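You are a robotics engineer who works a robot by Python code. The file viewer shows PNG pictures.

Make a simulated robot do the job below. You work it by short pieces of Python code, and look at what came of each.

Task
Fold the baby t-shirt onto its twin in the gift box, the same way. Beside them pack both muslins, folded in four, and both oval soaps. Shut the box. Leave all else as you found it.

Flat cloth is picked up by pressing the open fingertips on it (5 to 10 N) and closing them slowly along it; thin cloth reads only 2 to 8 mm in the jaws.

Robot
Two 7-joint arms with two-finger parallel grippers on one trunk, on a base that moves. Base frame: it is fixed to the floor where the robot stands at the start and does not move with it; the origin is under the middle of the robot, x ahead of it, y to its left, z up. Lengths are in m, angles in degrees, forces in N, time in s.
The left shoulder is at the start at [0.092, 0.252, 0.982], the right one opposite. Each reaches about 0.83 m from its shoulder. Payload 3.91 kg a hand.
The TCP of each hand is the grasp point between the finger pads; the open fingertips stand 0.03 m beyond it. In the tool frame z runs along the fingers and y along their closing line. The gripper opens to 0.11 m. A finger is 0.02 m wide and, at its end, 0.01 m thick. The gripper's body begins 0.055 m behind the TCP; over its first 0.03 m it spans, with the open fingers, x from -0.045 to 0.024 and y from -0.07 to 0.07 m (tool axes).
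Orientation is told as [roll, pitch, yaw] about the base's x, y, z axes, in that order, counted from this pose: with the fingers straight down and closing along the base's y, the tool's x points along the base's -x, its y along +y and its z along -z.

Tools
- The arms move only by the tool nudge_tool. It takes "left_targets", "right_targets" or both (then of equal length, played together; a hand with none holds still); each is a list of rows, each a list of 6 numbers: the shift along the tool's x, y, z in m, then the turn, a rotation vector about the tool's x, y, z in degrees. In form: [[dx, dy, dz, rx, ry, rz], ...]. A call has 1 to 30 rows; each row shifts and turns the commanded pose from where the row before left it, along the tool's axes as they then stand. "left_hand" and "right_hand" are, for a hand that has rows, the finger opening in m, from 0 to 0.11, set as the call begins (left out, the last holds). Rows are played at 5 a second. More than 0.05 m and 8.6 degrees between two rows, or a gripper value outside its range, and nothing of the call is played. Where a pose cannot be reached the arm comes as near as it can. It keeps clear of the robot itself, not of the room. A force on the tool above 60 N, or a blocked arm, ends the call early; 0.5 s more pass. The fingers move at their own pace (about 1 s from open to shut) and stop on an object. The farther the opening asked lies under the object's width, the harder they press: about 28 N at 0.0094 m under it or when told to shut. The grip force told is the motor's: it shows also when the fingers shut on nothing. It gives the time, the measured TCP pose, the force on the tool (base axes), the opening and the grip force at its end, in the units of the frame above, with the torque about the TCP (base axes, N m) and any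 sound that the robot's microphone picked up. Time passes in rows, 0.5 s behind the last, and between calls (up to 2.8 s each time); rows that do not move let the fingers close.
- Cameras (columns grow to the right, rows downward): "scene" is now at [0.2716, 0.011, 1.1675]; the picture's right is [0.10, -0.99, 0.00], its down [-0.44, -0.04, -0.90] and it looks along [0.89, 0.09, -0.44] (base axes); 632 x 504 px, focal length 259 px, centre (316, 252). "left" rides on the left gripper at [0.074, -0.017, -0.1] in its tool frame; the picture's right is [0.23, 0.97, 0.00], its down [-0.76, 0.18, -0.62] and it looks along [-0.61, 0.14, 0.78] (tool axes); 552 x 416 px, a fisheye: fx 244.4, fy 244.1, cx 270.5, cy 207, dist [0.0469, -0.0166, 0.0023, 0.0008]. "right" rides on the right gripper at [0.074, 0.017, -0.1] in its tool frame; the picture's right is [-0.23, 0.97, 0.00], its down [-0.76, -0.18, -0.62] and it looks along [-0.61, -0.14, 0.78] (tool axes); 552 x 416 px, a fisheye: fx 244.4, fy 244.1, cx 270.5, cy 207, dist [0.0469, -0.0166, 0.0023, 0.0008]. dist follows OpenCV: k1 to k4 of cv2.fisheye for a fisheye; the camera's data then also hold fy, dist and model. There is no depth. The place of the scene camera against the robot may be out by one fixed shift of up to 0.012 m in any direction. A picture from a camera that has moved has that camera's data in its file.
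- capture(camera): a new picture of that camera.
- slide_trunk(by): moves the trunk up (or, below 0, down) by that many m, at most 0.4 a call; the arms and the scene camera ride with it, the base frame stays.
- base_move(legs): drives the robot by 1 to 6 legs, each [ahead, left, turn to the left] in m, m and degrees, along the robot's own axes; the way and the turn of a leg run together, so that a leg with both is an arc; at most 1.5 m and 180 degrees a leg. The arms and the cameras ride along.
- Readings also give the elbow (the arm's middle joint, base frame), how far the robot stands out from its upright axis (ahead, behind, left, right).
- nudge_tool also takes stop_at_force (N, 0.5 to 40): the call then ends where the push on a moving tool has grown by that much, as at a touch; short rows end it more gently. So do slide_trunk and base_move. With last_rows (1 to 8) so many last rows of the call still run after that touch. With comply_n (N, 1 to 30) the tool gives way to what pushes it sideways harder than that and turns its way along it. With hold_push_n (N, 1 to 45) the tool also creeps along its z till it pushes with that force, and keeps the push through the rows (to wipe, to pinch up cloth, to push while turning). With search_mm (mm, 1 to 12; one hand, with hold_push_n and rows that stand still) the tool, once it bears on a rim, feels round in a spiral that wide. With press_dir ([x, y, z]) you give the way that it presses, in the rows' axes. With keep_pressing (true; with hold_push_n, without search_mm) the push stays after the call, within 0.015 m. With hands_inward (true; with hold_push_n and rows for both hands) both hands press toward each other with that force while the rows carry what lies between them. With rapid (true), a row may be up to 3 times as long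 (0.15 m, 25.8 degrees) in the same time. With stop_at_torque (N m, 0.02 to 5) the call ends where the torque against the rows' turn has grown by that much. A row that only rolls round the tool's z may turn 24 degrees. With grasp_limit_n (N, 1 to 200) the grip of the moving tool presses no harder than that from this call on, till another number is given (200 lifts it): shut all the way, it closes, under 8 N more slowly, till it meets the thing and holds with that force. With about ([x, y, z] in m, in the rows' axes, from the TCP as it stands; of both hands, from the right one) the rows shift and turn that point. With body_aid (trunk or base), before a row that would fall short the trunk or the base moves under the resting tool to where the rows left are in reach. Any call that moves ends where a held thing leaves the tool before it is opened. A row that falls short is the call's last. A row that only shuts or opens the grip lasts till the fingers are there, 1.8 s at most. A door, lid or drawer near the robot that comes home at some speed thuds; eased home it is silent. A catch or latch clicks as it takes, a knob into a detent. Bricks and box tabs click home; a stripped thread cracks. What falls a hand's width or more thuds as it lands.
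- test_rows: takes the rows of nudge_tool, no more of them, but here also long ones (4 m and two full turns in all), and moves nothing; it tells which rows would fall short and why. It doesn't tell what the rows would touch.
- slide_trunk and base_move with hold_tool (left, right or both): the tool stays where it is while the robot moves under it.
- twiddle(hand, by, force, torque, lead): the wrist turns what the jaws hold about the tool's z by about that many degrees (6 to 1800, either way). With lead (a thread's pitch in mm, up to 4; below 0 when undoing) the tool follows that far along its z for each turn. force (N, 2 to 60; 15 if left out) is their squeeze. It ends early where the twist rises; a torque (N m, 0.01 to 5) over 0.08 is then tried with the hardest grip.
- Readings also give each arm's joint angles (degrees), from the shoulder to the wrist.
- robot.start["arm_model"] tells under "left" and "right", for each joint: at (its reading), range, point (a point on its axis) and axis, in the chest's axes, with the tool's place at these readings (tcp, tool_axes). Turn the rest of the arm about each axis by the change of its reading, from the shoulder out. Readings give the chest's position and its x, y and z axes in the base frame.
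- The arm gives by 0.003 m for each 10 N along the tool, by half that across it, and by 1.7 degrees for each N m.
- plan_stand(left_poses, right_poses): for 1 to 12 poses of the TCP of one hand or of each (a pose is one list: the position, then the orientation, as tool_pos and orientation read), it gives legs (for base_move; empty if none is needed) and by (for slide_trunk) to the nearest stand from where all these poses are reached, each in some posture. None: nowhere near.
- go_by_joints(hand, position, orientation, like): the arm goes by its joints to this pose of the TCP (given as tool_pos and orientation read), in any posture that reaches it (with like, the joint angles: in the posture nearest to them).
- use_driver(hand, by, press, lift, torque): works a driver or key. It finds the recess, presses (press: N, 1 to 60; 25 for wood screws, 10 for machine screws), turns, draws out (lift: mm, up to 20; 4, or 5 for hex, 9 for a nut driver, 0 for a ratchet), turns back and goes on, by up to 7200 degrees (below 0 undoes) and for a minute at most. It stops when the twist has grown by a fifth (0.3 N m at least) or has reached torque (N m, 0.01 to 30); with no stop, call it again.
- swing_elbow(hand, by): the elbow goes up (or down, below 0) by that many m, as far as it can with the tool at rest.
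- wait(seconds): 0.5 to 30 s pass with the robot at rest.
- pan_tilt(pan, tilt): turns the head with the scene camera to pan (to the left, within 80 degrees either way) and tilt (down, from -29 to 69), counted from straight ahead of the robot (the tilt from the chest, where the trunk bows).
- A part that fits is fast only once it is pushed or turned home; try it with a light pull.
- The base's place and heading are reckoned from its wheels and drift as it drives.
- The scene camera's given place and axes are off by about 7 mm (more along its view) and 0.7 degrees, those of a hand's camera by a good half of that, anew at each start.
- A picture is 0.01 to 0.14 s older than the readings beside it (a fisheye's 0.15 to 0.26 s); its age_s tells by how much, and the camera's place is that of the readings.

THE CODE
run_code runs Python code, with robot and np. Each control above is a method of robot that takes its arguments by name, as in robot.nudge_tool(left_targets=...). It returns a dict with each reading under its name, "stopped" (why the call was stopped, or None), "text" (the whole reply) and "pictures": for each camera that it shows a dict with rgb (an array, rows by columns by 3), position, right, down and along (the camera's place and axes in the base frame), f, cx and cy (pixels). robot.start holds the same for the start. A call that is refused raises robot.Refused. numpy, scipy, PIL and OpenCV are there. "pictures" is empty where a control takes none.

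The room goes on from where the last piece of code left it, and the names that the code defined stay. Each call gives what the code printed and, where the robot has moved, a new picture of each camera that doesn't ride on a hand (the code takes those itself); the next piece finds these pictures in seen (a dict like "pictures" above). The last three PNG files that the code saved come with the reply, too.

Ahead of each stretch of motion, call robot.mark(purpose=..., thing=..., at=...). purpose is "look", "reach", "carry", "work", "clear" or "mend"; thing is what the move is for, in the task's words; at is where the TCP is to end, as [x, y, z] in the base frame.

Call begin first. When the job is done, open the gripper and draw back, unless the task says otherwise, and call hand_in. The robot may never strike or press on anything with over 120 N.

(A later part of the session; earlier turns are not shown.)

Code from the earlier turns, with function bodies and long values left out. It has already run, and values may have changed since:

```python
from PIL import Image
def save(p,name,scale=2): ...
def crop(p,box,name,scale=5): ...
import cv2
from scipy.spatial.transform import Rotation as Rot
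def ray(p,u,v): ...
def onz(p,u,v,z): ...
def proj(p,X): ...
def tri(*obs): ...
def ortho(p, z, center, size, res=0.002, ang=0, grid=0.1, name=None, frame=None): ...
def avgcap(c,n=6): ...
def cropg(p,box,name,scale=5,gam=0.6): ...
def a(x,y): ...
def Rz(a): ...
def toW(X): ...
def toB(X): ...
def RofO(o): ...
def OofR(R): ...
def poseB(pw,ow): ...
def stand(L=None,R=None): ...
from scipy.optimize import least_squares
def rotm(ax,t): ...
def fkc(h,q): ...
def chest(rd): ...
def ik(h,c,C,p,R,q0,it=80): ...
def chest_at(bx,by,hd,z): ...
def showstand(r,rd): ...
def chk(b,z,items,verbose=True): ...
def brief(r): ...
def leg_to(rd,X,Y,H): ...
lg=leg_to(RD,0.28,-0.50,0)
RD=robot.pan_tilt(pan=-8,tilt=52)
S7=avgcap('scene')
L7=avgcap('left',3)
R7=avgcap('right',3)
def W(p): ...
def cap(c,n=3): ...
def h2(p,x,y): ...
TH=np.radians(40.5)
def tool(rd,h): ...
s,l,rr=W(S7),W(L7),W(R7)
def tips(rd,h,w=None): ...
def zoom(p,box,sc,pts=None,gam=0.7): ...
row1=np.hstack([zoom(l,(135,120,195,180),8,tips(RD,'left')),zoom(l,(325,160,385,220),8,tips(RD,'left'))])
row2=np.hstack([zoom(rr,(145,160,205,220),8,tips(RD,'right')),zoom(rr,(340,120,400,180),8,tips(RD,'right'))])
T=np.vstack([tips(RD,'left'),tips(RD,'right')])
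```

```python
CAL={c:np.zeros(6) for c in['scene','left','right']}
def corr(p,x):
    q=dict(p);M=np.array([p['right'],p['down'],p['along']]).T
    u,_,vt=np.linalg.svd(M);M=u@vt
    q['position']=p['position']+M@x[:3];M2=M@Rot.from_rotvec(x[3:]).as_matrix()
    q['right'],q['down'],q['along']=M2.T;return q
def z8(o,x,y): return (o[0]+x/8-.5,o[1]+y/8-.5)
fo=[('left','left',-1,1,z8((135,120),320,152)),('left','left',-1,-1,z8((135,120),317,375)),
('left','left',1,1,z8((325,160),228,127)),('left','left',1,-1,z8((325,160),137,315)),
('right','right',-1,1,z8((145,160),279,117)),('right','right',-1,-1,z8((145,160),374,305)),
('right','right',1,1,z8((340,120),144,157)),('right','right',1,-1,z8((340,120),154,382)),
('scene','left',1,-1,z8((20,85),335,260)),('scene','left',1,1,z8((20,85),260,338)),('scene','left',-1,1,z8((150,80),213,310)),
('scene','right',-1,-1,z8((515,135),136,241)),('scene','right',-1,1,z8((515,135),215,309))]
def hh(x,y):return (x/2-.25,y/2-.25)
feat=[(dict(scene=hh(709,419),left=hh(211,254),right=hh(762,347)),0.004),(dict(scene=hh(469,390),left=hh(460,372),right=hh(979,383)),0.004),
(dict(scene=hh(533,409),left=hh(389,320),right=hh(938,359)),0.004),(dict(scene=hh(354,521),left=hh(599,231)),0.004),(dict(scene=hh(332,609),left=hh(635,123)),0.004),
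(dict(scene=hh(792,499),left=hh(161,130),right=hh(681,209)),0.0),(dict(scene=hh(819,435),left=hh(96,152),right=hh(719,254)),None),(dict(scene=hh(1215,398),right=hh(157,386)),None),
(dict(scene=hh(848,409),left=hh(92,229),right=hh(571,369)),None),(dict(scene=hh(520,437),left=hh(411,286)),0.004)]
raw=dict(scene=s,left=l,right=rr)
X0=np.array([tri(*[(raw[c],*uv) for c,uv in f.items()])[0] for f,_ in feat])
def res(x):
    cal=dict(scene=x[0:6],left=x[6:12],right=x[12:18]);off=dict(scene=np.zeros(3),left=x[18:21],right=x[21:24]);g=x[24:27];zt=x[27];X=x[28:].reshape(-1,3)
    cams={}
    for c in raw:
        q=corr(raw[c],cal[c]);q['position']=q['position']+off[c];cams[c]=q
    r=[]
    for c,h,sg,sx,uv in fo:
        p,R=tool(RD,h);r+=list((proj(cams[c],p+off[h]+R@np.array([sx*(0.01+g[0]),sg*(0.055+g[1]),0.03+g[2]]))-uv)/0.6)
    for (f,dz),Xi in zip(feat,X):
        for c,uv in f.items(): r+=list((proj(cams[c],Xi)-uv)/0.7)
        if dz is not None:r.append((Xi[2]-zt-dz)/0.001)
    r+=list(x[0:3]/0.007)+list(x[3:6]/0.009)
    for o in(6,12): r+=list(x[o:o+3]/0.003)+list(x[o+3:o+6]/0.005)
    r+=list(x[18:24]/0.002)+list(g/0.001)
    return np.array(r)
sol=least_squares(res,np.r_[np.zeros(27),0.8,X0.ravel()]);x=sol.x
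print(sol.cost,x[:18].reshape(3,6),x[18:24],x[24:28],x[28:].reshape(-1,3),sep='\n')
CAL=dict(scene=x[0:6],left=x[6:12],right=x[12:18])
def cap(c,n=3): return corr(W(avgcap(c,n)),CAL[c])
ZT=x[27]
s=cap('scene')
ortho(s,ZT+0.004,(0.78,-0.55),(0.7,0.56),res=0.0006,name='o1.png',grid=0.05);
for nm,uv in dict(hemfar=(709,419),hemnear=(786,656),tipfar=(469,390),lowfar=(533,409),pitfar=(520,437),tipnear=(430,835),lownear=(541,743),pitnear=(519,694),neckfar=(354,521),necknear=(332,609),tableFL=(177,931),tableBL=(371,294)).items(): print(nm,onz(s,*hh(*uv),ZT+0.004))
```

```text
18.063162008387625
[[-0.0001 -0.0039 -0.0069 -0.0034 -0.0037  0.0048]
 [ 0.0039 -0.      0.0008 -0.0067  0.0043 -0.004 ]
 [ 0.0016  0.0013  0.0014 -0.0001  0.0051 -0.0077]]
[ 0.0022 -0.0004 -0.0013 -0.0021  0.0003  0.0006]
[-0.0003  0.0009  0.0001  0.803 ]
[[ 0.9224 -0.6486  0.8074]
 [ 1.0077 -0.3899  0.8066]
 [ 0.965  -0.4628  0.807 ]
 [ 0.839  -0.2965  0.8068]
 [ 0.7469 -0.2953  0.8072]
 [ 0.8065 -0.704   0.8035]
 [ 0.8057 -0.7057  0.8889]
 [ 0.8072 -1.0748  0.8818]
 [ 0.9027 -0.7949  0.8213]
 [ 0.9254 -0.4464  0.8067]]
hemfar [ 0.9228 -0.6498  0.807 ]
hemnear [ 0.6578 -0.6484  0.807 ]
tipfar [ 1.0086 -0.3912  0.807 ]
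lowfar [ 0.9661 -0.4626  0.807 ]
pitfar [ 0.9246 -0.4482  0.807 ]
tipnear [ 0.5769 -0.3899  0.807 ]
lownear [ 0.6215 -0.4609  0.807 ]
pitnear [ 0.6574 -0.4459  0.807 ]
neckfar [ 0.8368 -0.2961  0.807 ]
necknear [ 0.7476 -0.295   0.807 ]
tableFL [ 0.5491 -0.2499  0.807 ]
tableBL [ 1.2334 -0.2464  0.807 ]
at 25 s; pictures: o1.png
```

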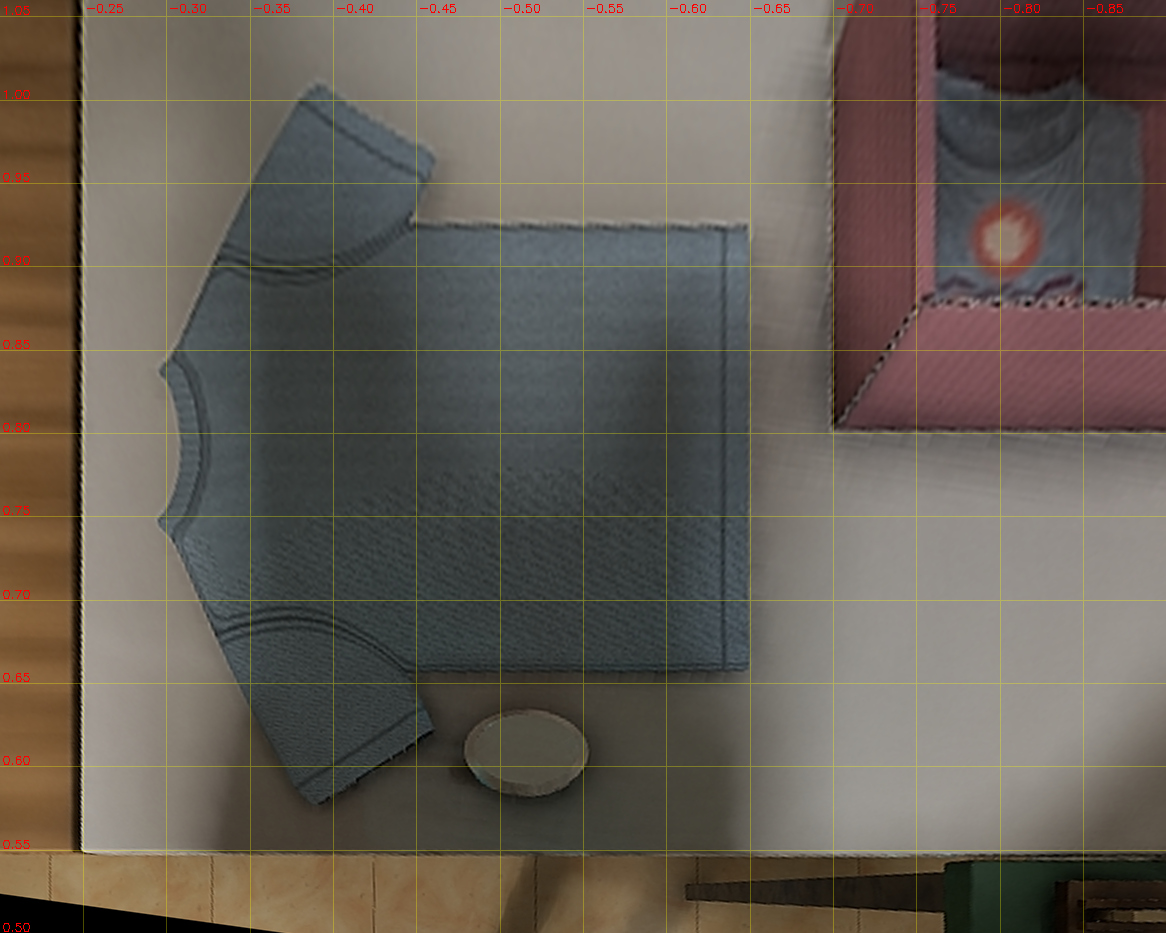

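```python
from scipy.spatial.transform import Slerp
from scipy.interpolate import PchipInterpolator, CubicSpline
def asR(o): 
    o=np.asarray(o,float); return o if o.shape==(3,3) else RofO(o)
def Ryp(yaw,pitch=0,roll=0): return RofO((roll,pitch,yaw))
def dense(p0,R0_,wps,N=400):
    Ps=np.array([p0]+[np.asarray(w[0],float) for w in wps]);Rs=Rot.from_matrix([R0_]+[asR(w[1]) for w in wps])
    ang=np.array([(Rs[i].inv()*Rs[i+1]).magnitude() for i in range(len(wps))])
    d=np.maximum(np.hypot(np.linalg.norm(np.diff(Ps,axis=0),axis=1),0.25*ang),1e-5);u=np.r_[0,np.cumsum(d)]
    uu=np.linspace(0,u[-1],N);PP=PchipInterpolator(u,Ps)(uu);RR=Slerp(u,Rs)(np.clip(uu,0,u[-1]))
    return uu,PP,RR
def sample(p0,R0_,wps,n,ease=True):
    uu,PP,RR=dense(p0,R0_,wps);t=np.arange(1,n+1)/n
    if ease: t=0.5*t+0.5*(1-np.cos(np.pi*t))/2
    f=t*uu[-1];Pn=np.array([np.interp(f,uu,PP[:,k]) for k in range(3)]).T
    Rn=Slerp(uu,RR)(np.clip(f,0,uu[-1])).as_matrix();return list(zip(Pn,Rn))
def torows(p,R,poses):
    rows=[]
    for p2,R2 in poses:
        R2=asR(R2);p2=np.asarray(p2,float)
        rows.append([float(v) for v in np.r_[R.T@(p2-p),np.degrees(Rot.from_matrix(R.T@R2).as_rotvec())]]);p,R=p2,R2
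    return rows
def okrows(rows,step,turn):
    r=np.array(rows);return np.linalg.norm(r[:,:3],axis=1).max()<=step and np.linalg.norm(r[:,3:],axis=1).max()<=turn
def plan(L=None,R=None,step=0.045,turn=8.3,nmin=1,exact=False,ease=True):
    st={h:tool(RD,h) for h in('left','right')};W_={h:w for h,w in(('left',L),('right',R)) if w}
    if exact: return {h+'_targets':torows(*st[h],w) for h,w in W_.items()}
    for n in range(nmin,200):
        out={h+'_targets':torows(*st[h],sample(*st[h],w,n,ease)) for h,w in W_.items()}
        if all(okrows(v,step,turn) for v in out.values()): return out
def test(L=None,R=None,**kw):
    o=plan(L,R,**kw);n=len(next(iter(o.values())));print(n,'rows')
    if n<=30: print(robot.test_rows(**o)['text'])
    else:
        # thin out
        st={h:tool(RD,h) for h in('left','right')}
        print(robot.test_rows(**{h+'_targets':torows(*st[h],sample(*st[h],w,30)) for h,w in(('left',L),('right',R)) if w})['text'])
def go(L=None,R=None,lh=None,rh=None,step=0.045,turn=8.3,nmin=1,exact=False,ease=True,still=0,show=True,**kw):
    global RD
    o=plan(L,R,step,turn,nmin,exact,ease)
    for k in o:o[k]=o[k]+[[0.]*6]*still
    n=len(next(iter(o.values())))
    for i in range(0,n,30):
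        a_={k:v[i:i+30] for k,v in o.items()}
        if lh is not None and i==0:a_['left_hand']=lh
        if rh is not None and i==0:a_['right_hand']=rh
        RD=robot.nudge_tool(**a_,**kw)
        if RD['stopped']:break
    if show:brief(RD)
    return RD
def mark(purpose,thing,at): robot.mark(purpose=purpose,thing=thing,at=[float(v) for v in toB(at)])
ZT=0.803
Lw=[((0.82,-0.37,1.02),Ryp(-8)),((0.93,-0.41,0.92),Ryp(-24)),((0.981,-0.4235,0.86),Ryp(-30))]
Rw=[((0.84,-0.68,0.975),Ryp(0)),((0.90,-0.625,0.91),Ryp(0)),((0.9185,-0.621,0.86),Ryp(0))]
brief(RD)
test(Lw+[((0.981,-0.4235,0.83),Ryp(-30))],Rw+[((0.9185,-0.621,0.83),Ryp(0))])
```

```text
l W[ 0.8032 -0.3583  1.1053] o[-0.1  0.2  0.1] F[ 0.3  0.2 -0.2] w 0.1100 f 0.1
r W[ 0.7842 -0.7918  1.0124] o[-0.1 -0.5  0.1] F[-0.7  0.2 -0.4] w 0.1100 f 0.0
t 24.6 base W[ 0.2941 -0.503 ] 0.2 chest z 1.051 stopped: None
11 rows
every row is in reach
at 25 s; pictures: scene
```

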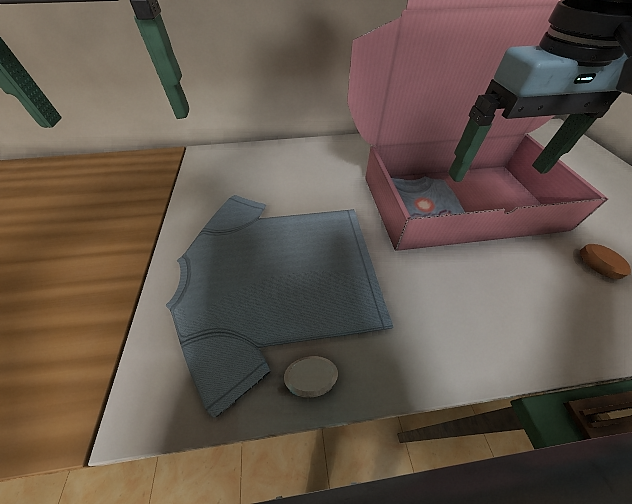

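```python
mark("reach","baby t-shirt: far cuff and far hem corner",(0.981,-0.4235,0.86))
go(Lw,Rw,lh=0.042,rh=0.036)
print(RD['left_joint angles'],RD['right_joint angles'])
def look(names=('left','right'),z=None,half=0.08,res=0.0003,out='h.png'):
    ims=[];global HC
    for h in names:
        p=cap(h);HC[h]=p;tp,R=tool(RD,h);t=tips(RD,h);zz=ZT+0.004 if z is None else z
        c=t.mean(0);im=ortho(p,zz,c[:2],(2*half,2*half),res=res,grid=0.02)
        im=(255*(im/255.)**0.7).astype(np.uint8)
        for X in t: cv2.circle(im,(int(half/res-(X[1]-c[1])/res),int(half/res-(X[0]-c[0])/res)),3,(255,0,0),-1)
        ims.append(im)
    Image.fromarray(np.hstack(ims)).save(out)
    Image.fromarray(np.hstack([zoom(HC[h],(0,0,552,416),1.3) for h in names])).save('raw.png')
HC={}
look()
```

```text
l W[ 0.9807 -0.4235  0.8599] o[ -0.2   0.2 -30.3] F[ 0.4 -0.  -0.2] w 0.0422 f 0.1
r W[ 0.9188 -0.6202  0.86  ] o[-0.   0.2  0.2] F[-0.6  0.9  0.1] w 0.0355 f 0.0
t 27.0 base W[ 0.2941 -0.503 ] 0.2 chest z 1.050 stopped: None
left joints allow a turn about the tool's z of: [170.0, -170.0]
right joints allow a turn about the tool's z of: [120.0, -220.0]
[124.6, -0.9, -90.0, 31.8, 90.7, -91.0, 2.1] [124.7, 19.8, -89.8, 69.7, 90.9, -90.9, 50.1]
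at 27 s; pictures: scene, h.png, raw.png
```

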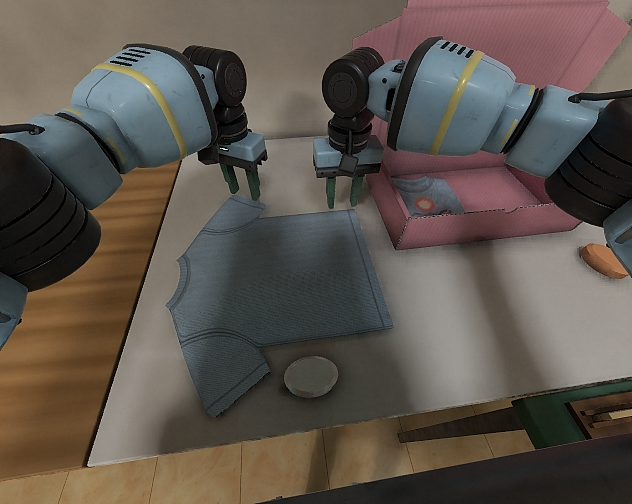

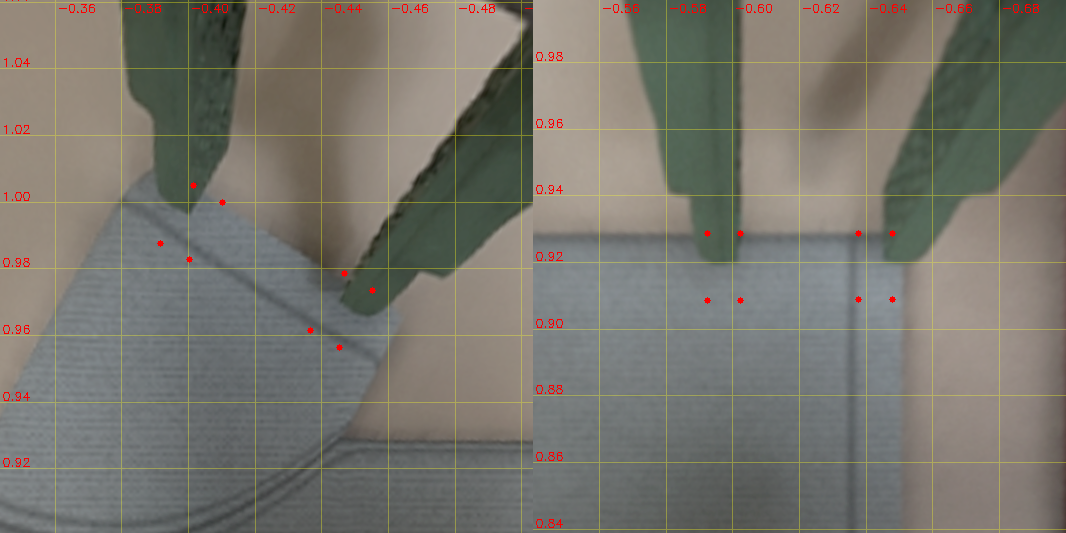

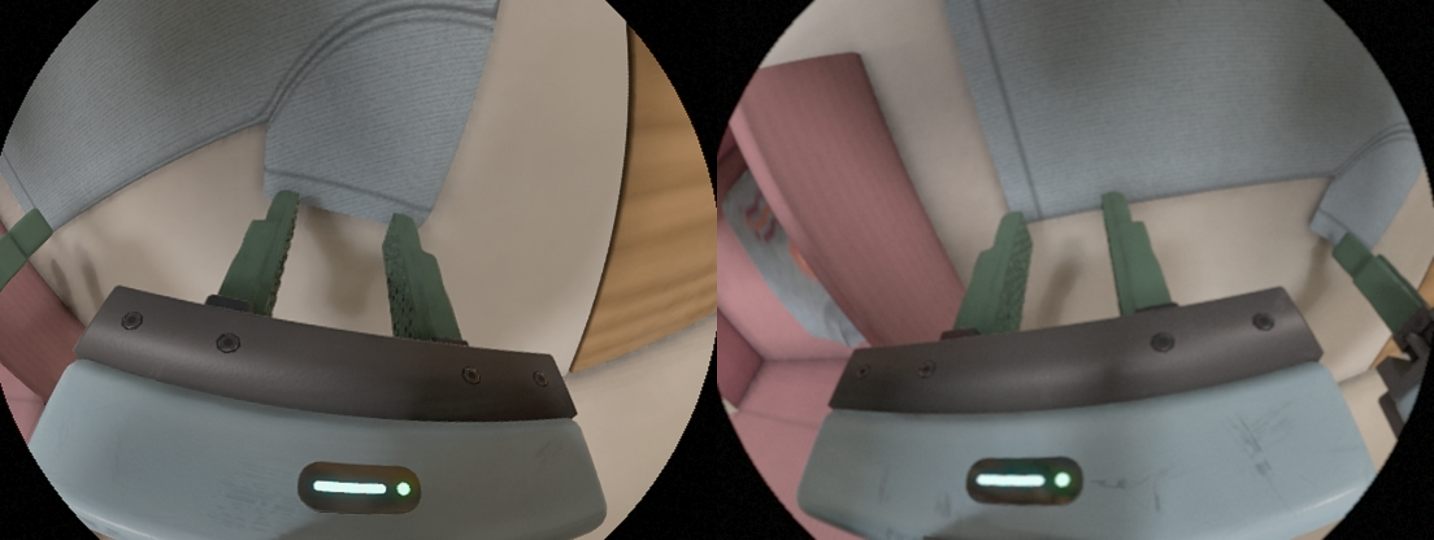

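```python
mark("reach","baby t-shirt: far cuff and far hem corner",(0.982,-0.4235,0.835))
go([((0.982,-0.4235,0.841),Ryp(-30))],[((0.922,-0.622,0.841),Ryp(0))],nmin=2)
Z=[[0.]*6]
RD=robot.nudge_tool(left_targets=Z*6,right_targets=Z*6,hold_push_n=7);brief(RD)
look()
```

```text
l W[ 0.9822 -0.423   0.8416] o[  0.1  -0.3 -29.7] F[0.3 0.3 0. ] w 0.0422 f 0.1
r W[ 0.9213 -0.6224  0.8412] o[-0.1 -0.3 -0.3] F[-0.4  0.2 -0.3] w 0.0355 f 0.1
t 27.9 base W[ 0.2941 -0.503 ] 0.2 chest z 1.050 stopped: None
left joints allow a turn about the tool's z of: [170.0, -170.0]
right joints allow a turn about the tool's z of: [120.0, -220.0]
l W[ 0.9819 -0.4235  0.837 ] o[  0.   -0.5 -29.7] F[1.  0.5 7.2] w 0.0422 f 0.0
r W[ 0.9212 -0.6228  0.8329] o[-0.2 -0.5 -0.3] F[ 0.5 -0.   6.9] w 0.0355 f 0.2
t 29.2 base W[ 0.2941 -0.503 ] 0.2 chest z 1.050 stopped: None
left joints allow a turn about the tool's z of: [170.0, -170.0]
right joints allow a turn about the tool's z of: [120.0, -220.0]
at 29 s; pictures: scene, h.png, raw.png
```

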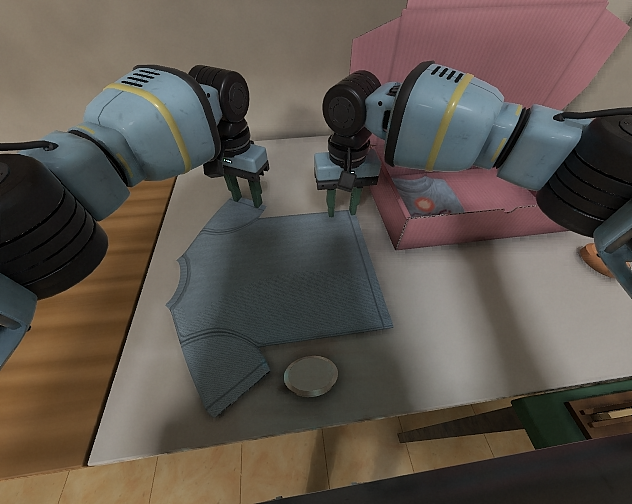

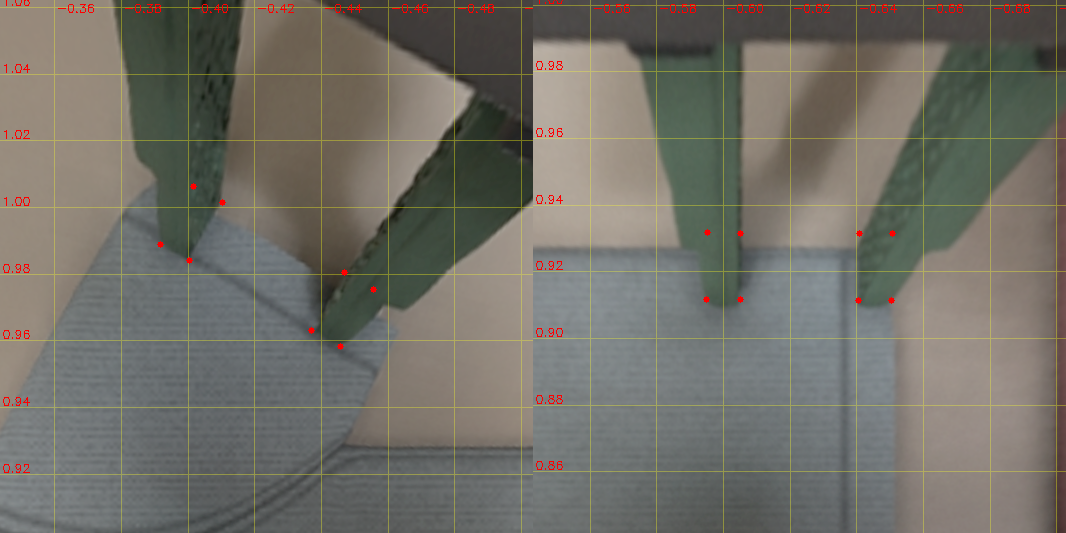

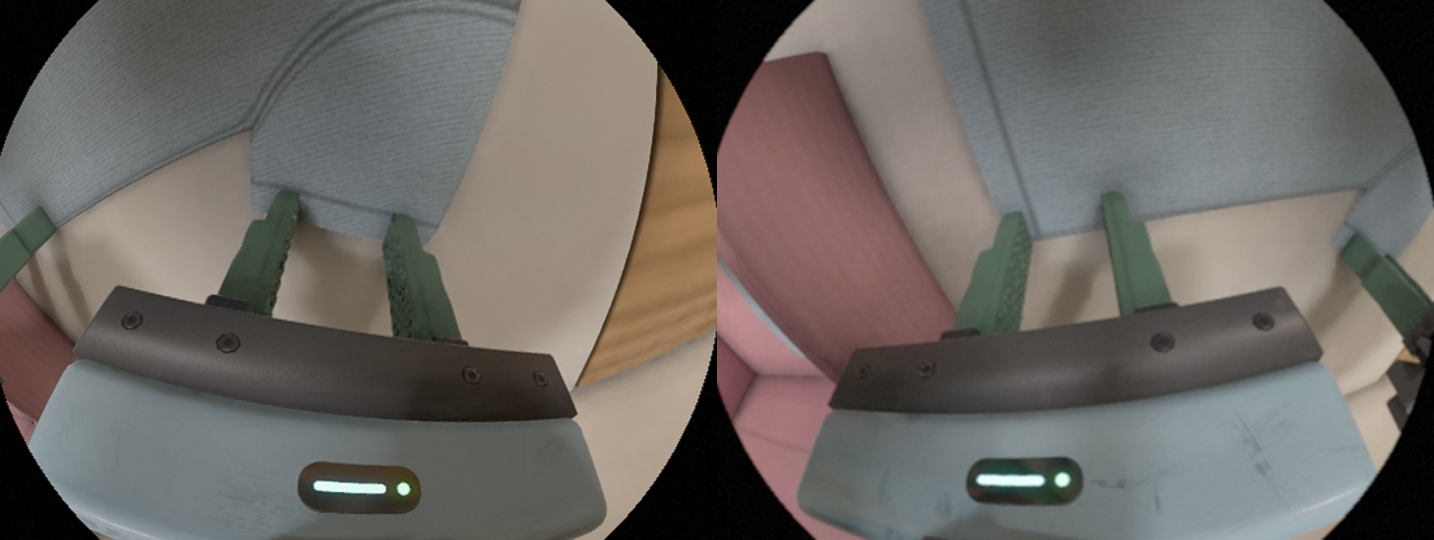

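```python
mark("work","baby t-shirt: pinch up cuff and hem corner",(0.982,-0.4235,0.837))
RD=robot.nudge_tool(left_targets=Z*7,right_targets=[[0,0.004,0,0,0,0]]*4+Z*3,left_hand=0,right_hand=0,hold_push_n=7,grasp_limit_n=7);brief(RD)
look()
```

```text
l W[ 0.9814 -0.4238  0.837 ] o[ -0.1  -0.2 -29.9] F[ 0.3 -0.3  6.6] w 0.0047 f 4.4
r W[ 0.9214 -0.6059  0.8328] o[-0.1 -0.4 -0.2] F[-1.3  1.   7.4] w 0.0040 f 16.0
t 32.0 base W[ 0.2941 -0.503 ] 0.2 chest z 1.050 stopped: None
left joints allow a turn about the tool's z of: [170.0, -170.0]
right joints allow a turn about the tool's z of: [120.0, -220.0]
at 32 s; pictures: scene, h.png, raw.png
```

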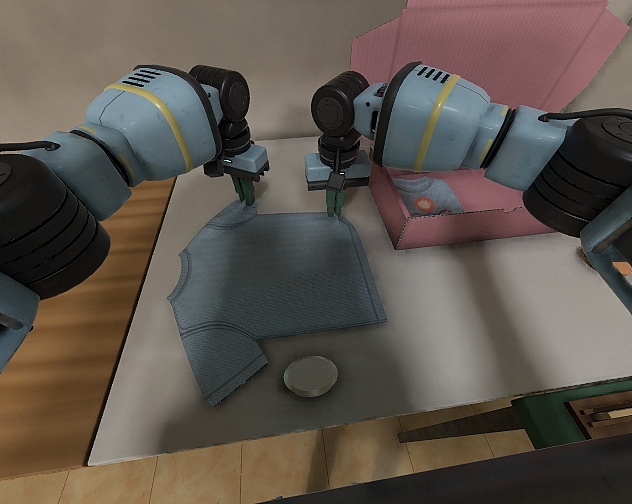

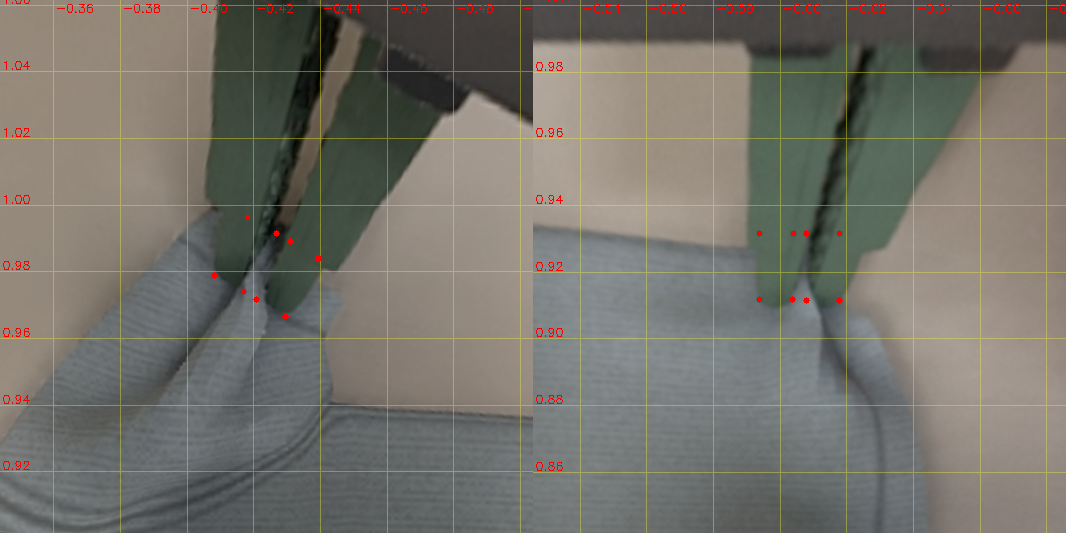

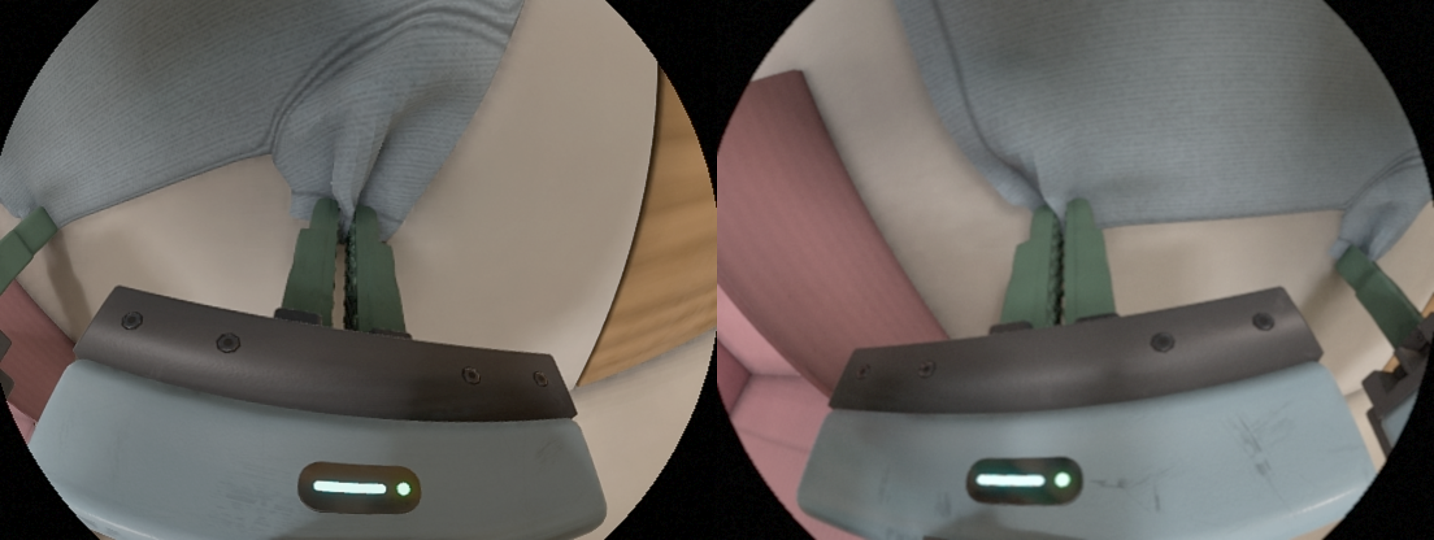

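```python
def top(center=(0.79,-0.50),size=(0.56,0.5),z=None,name='o1.png',res=0.0005,p=None,grid=0.05):
    global SC
    SC=cap('scene') if p is None else p
    q=dict(SC);q['rgb']=(255*(SC['rgb']/255.)**0.65).astype(np.uint8)
    ortho(q,ZT+0.004 if z is None else z,center,size,res=res,name=name,grid=grid)
top()
```

```text
at 32 s; pictures: o1.png
```

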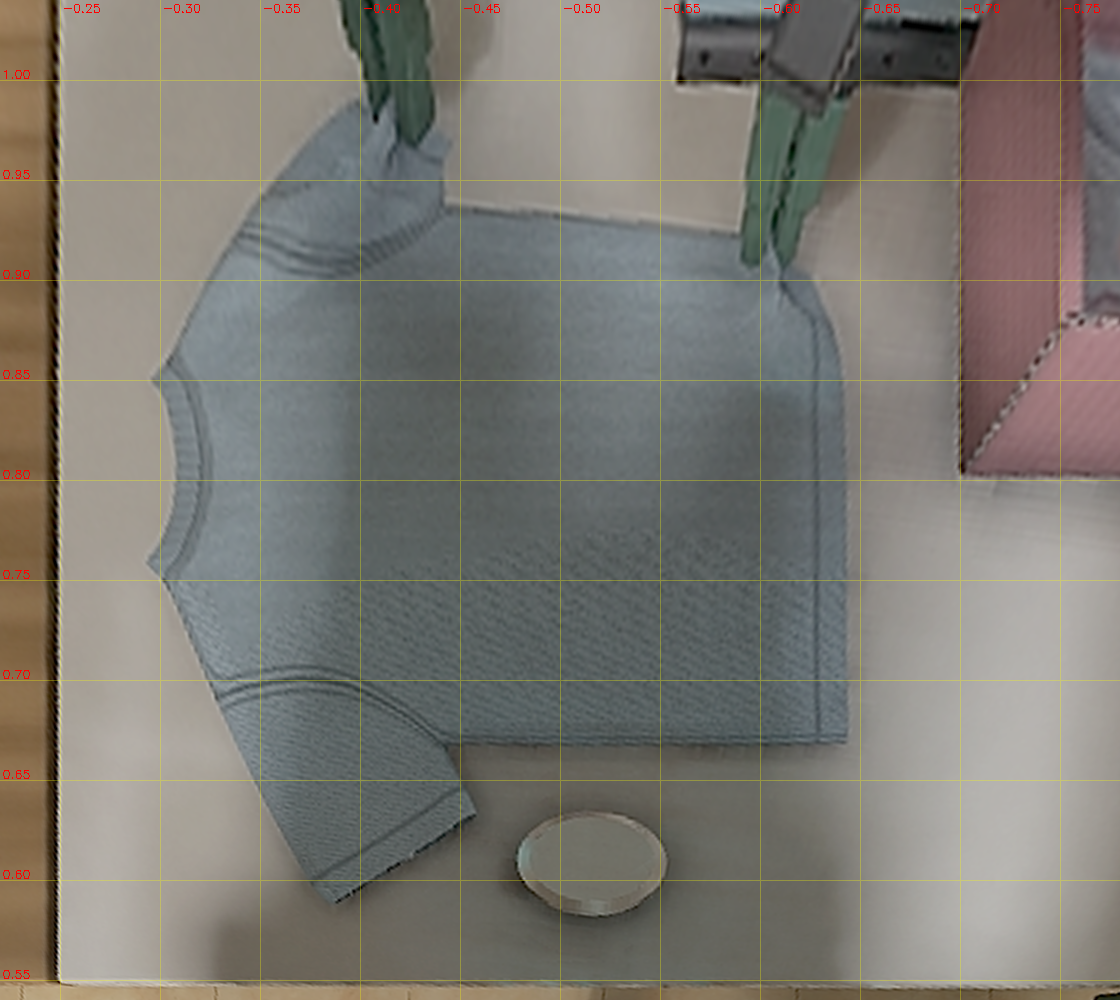

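```python
def Ry(a): return Rot.from_euler('y',a,degrees=True).as_matrix()
def Rx(a): return Rot.from_euler('x',a,degrees=True).as_matrix()
def at_tip(pt,R,off=(0,0,0.03)): return (np.asarray(pt,float)-R@np.asarray(off,float),R)
def arc(h,end,hmax,Rend,off,n=14):
    p,R=tool(RD,h);a_=p+R@np.array(off);sl=Slerp([0,1],Rot.from_matrix([R,Rend]));out=[];end=np.array(end,float)
    for t in np.arange(1,n+1)/n:
        u=(1-np.cos(np.pi*t))/2;pt=a_+(end-a_)*u+np.array([0,0,hmax*np.sin(np.pi*t)])
        out.append(at_tip(pt,sl(t).as_matrix(),off))
    return out
off=(0.01,0,0.03)
La=arc('left',(0.79,-0.415,0.818),0.078,Ry(-35)@Ryp(15),off);Ra=arc('right',(0.848,-0.606,0.814),0.032,Ry(-35)@Ryp(0),off)
test(La,Ra,exact=True)
mark("work","baby t-shirt: fold the far side in",La[-1][0])
go(La,Ra,exact=True,grasp_limit_n=20)
top();look()
```

```text
14 rows
every row is in reach
l W[ 0.7808 -0.4131  0.8446] o[-10.1 -33.8  18. ] F[-0.2  0.4  0.2] w 0.0038 f 18.2
r W[ 0.8394 -0.6066  0.8415] o[  0.2 -34.8  -0.1] F[-0.1  0.2  2.3] w 0.0040 f 15.3
t 35.5 base W[ 0.2941 -0.503 ] 0.2 chest z 1.052 stopped: None
left joints allow a turn about the tool's z of: [320.0, -90.0]
right joints allow a turn about the tool's z of: [160.0, -290.0]
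at 35 s; pictures: scene, o1.png, h.png, raw.png
```

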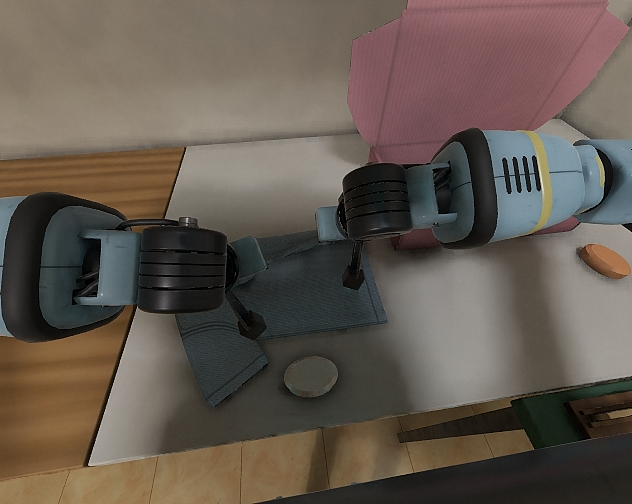

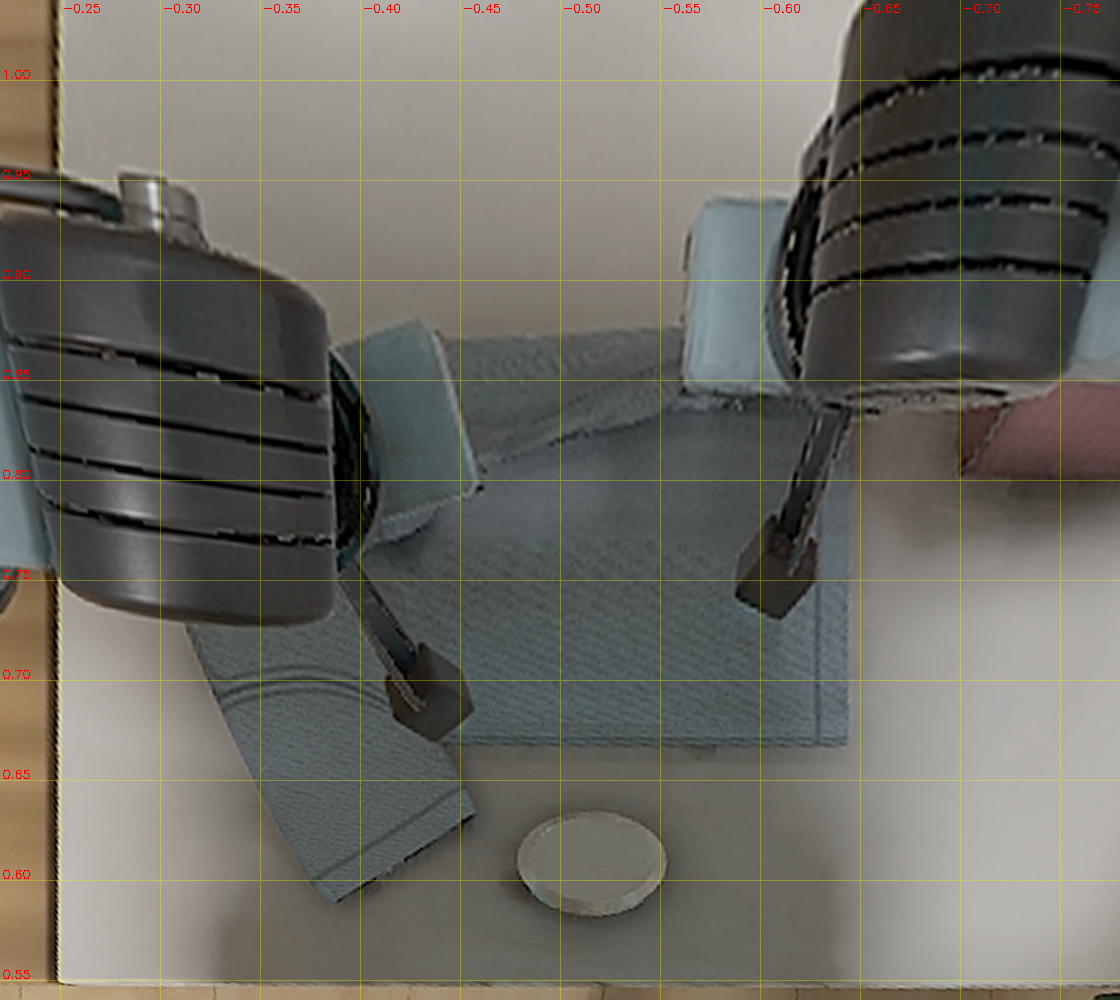

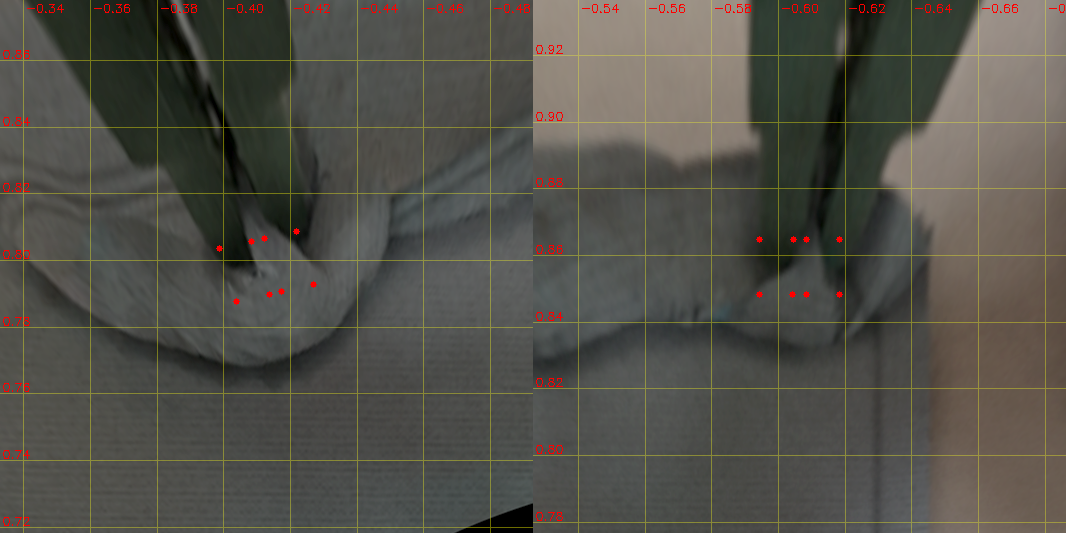

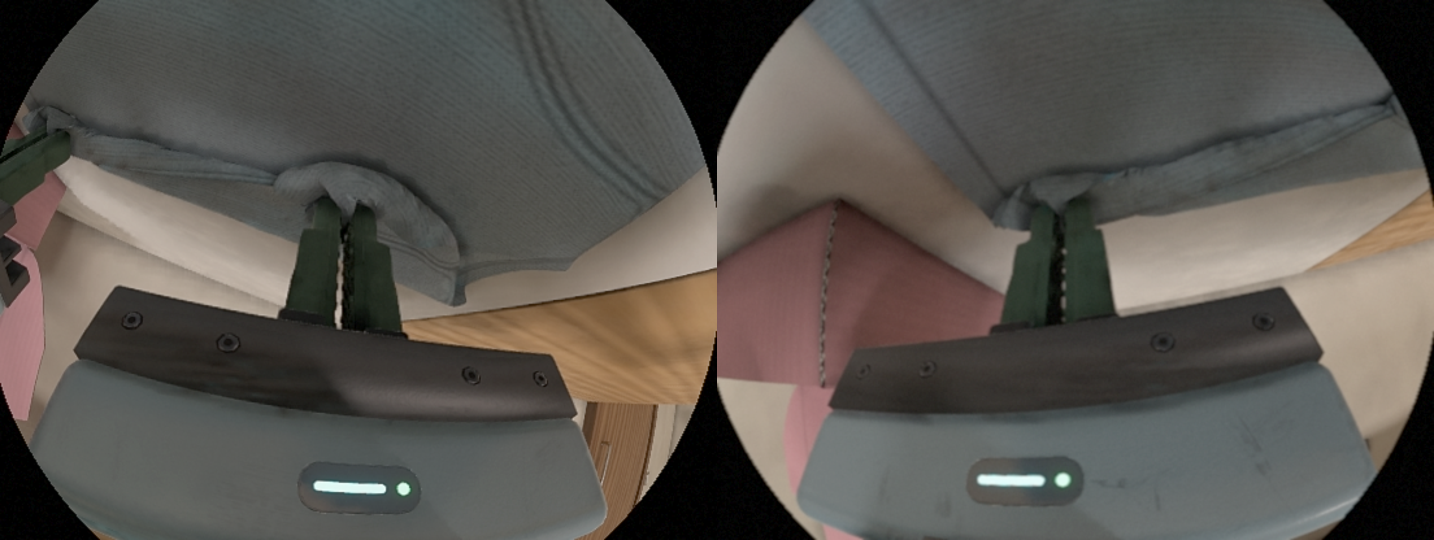

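```python
pl,Rl=tool(RD,'left');pr,Rr=tool(RD,'right')
mark("clear","baby t-shirt",(0.66,-0.33,0.93))
go([(pl+[-0.002,0,0.0],Rl),(pl+[-0.004,0,0.001],Rl),(pl+[-0.008,0,0.002],Rl)],[(pr+[-0.002,-0.005,0],Rr),(pr+[-0.004,-0.010,0.001],Rr),(pr+[-0.008,-0.014,0.002],Rr)],lh=0.042,rh=0.036,exact=True,show=False)
go([(pl+[-0.045,0.0,0.025],Rl),((0.66,-0.33,0.93),Ryp(15))],[(pr+[-0.04,-0.014,0.025],Rr),((0.71,-0.69,0.93),Ryp(0))])
top();look(half=0.15,res=0.0005)
```

```text
l W[ 0.6595 -0.3298  0.931 ] o[-0.3  0.1 15.2] F[ 0.3  0.2 -0.2] w 0.0418 f 0.1
r W[ 0.7102 -0.6896  0.9299] o[0.2 0.1 0.1] F[-0.4 -0.2  0.2] w 0.0359 f 0.0
t 38.2 base W[ 0.2941 -0.503 ] 0.2 chest z 1.052 stopped: None
left joints allow a turn about the tool's z of: [270.0, -70.0]
right joints allow a turn about the tool's z of: [90.0, -250.0]
at 38 s; pictures: scene, o1.png, h.png, raw.png
```

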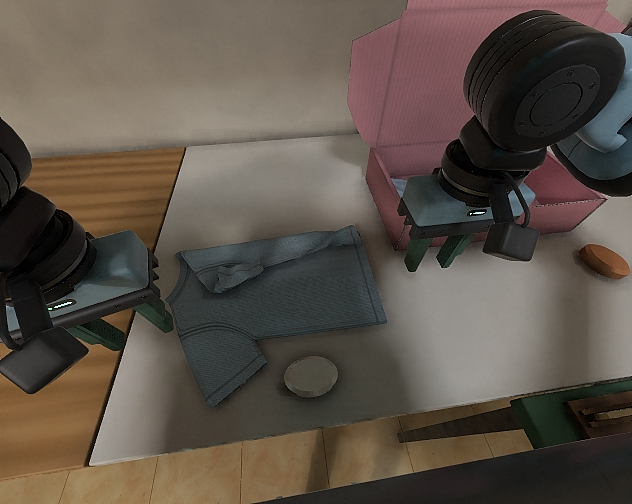

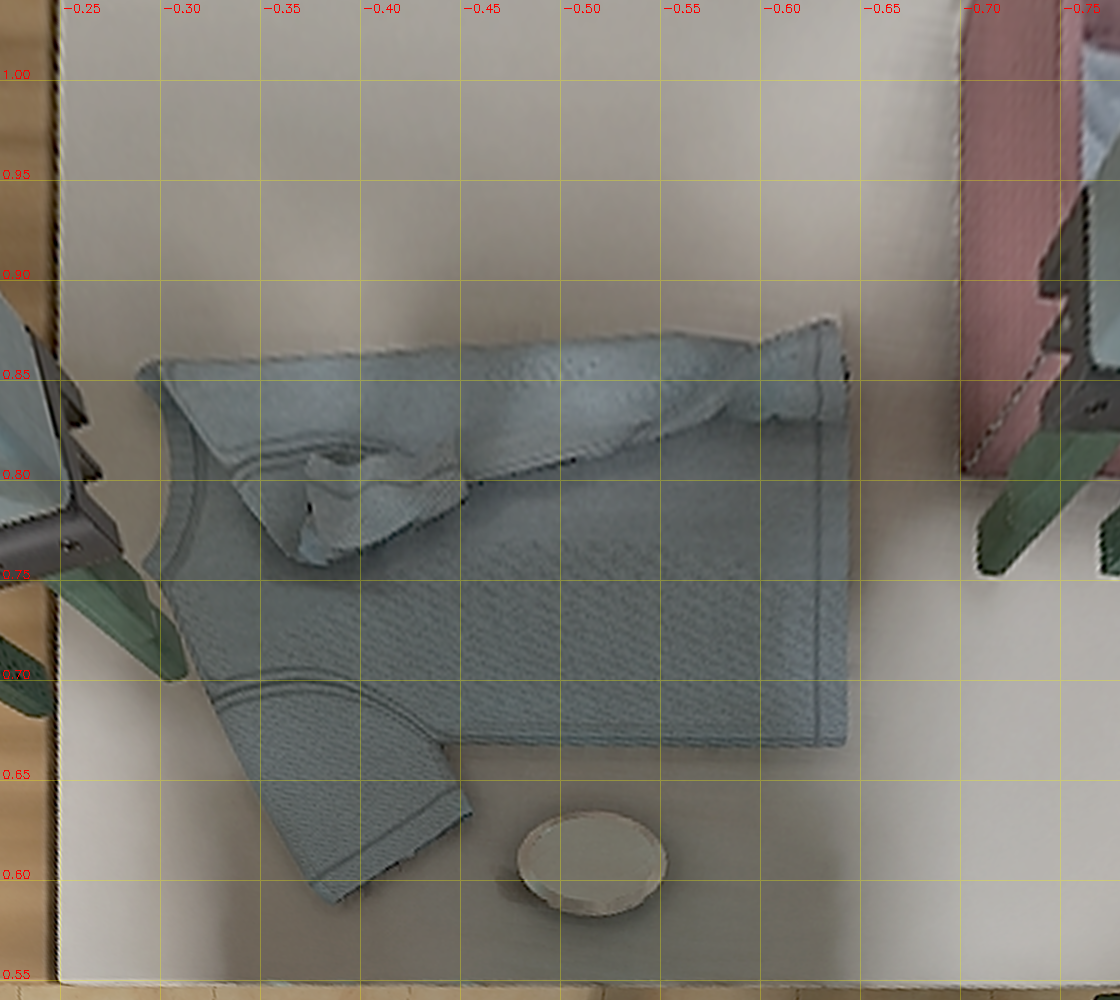

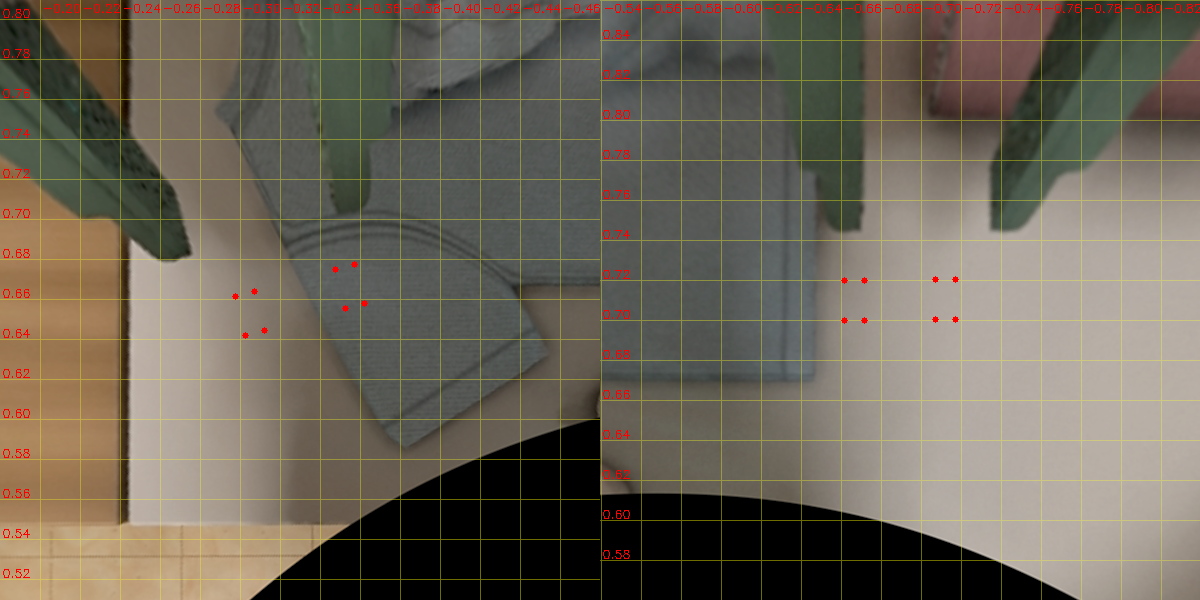

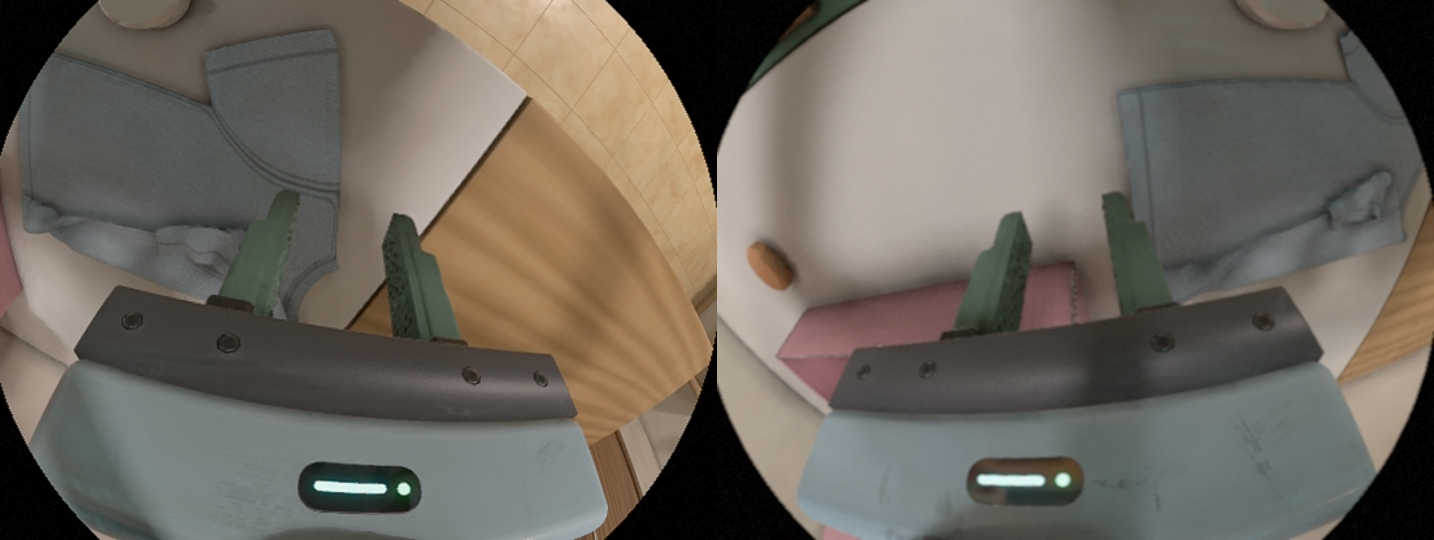

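```python
SC=cap('scene',8);HC['left']=cap('left',8);HC['right']=cap('right',8)
Image.fromarray(zoom(SC,(165,210,375,310),6,gam=0.6)).save('c1.png')
Image.fromarray(zoom(HC['left'],(5,130,245,260),5,gam=0.7)).save('c2.png')
Image.fromarray(zoom(HC['right'],(320,110,552,245),5,gam=0.7)).save('c3.png')
```

```text
at 38 s; pictures: c1.png, c2.png, c3.png
```

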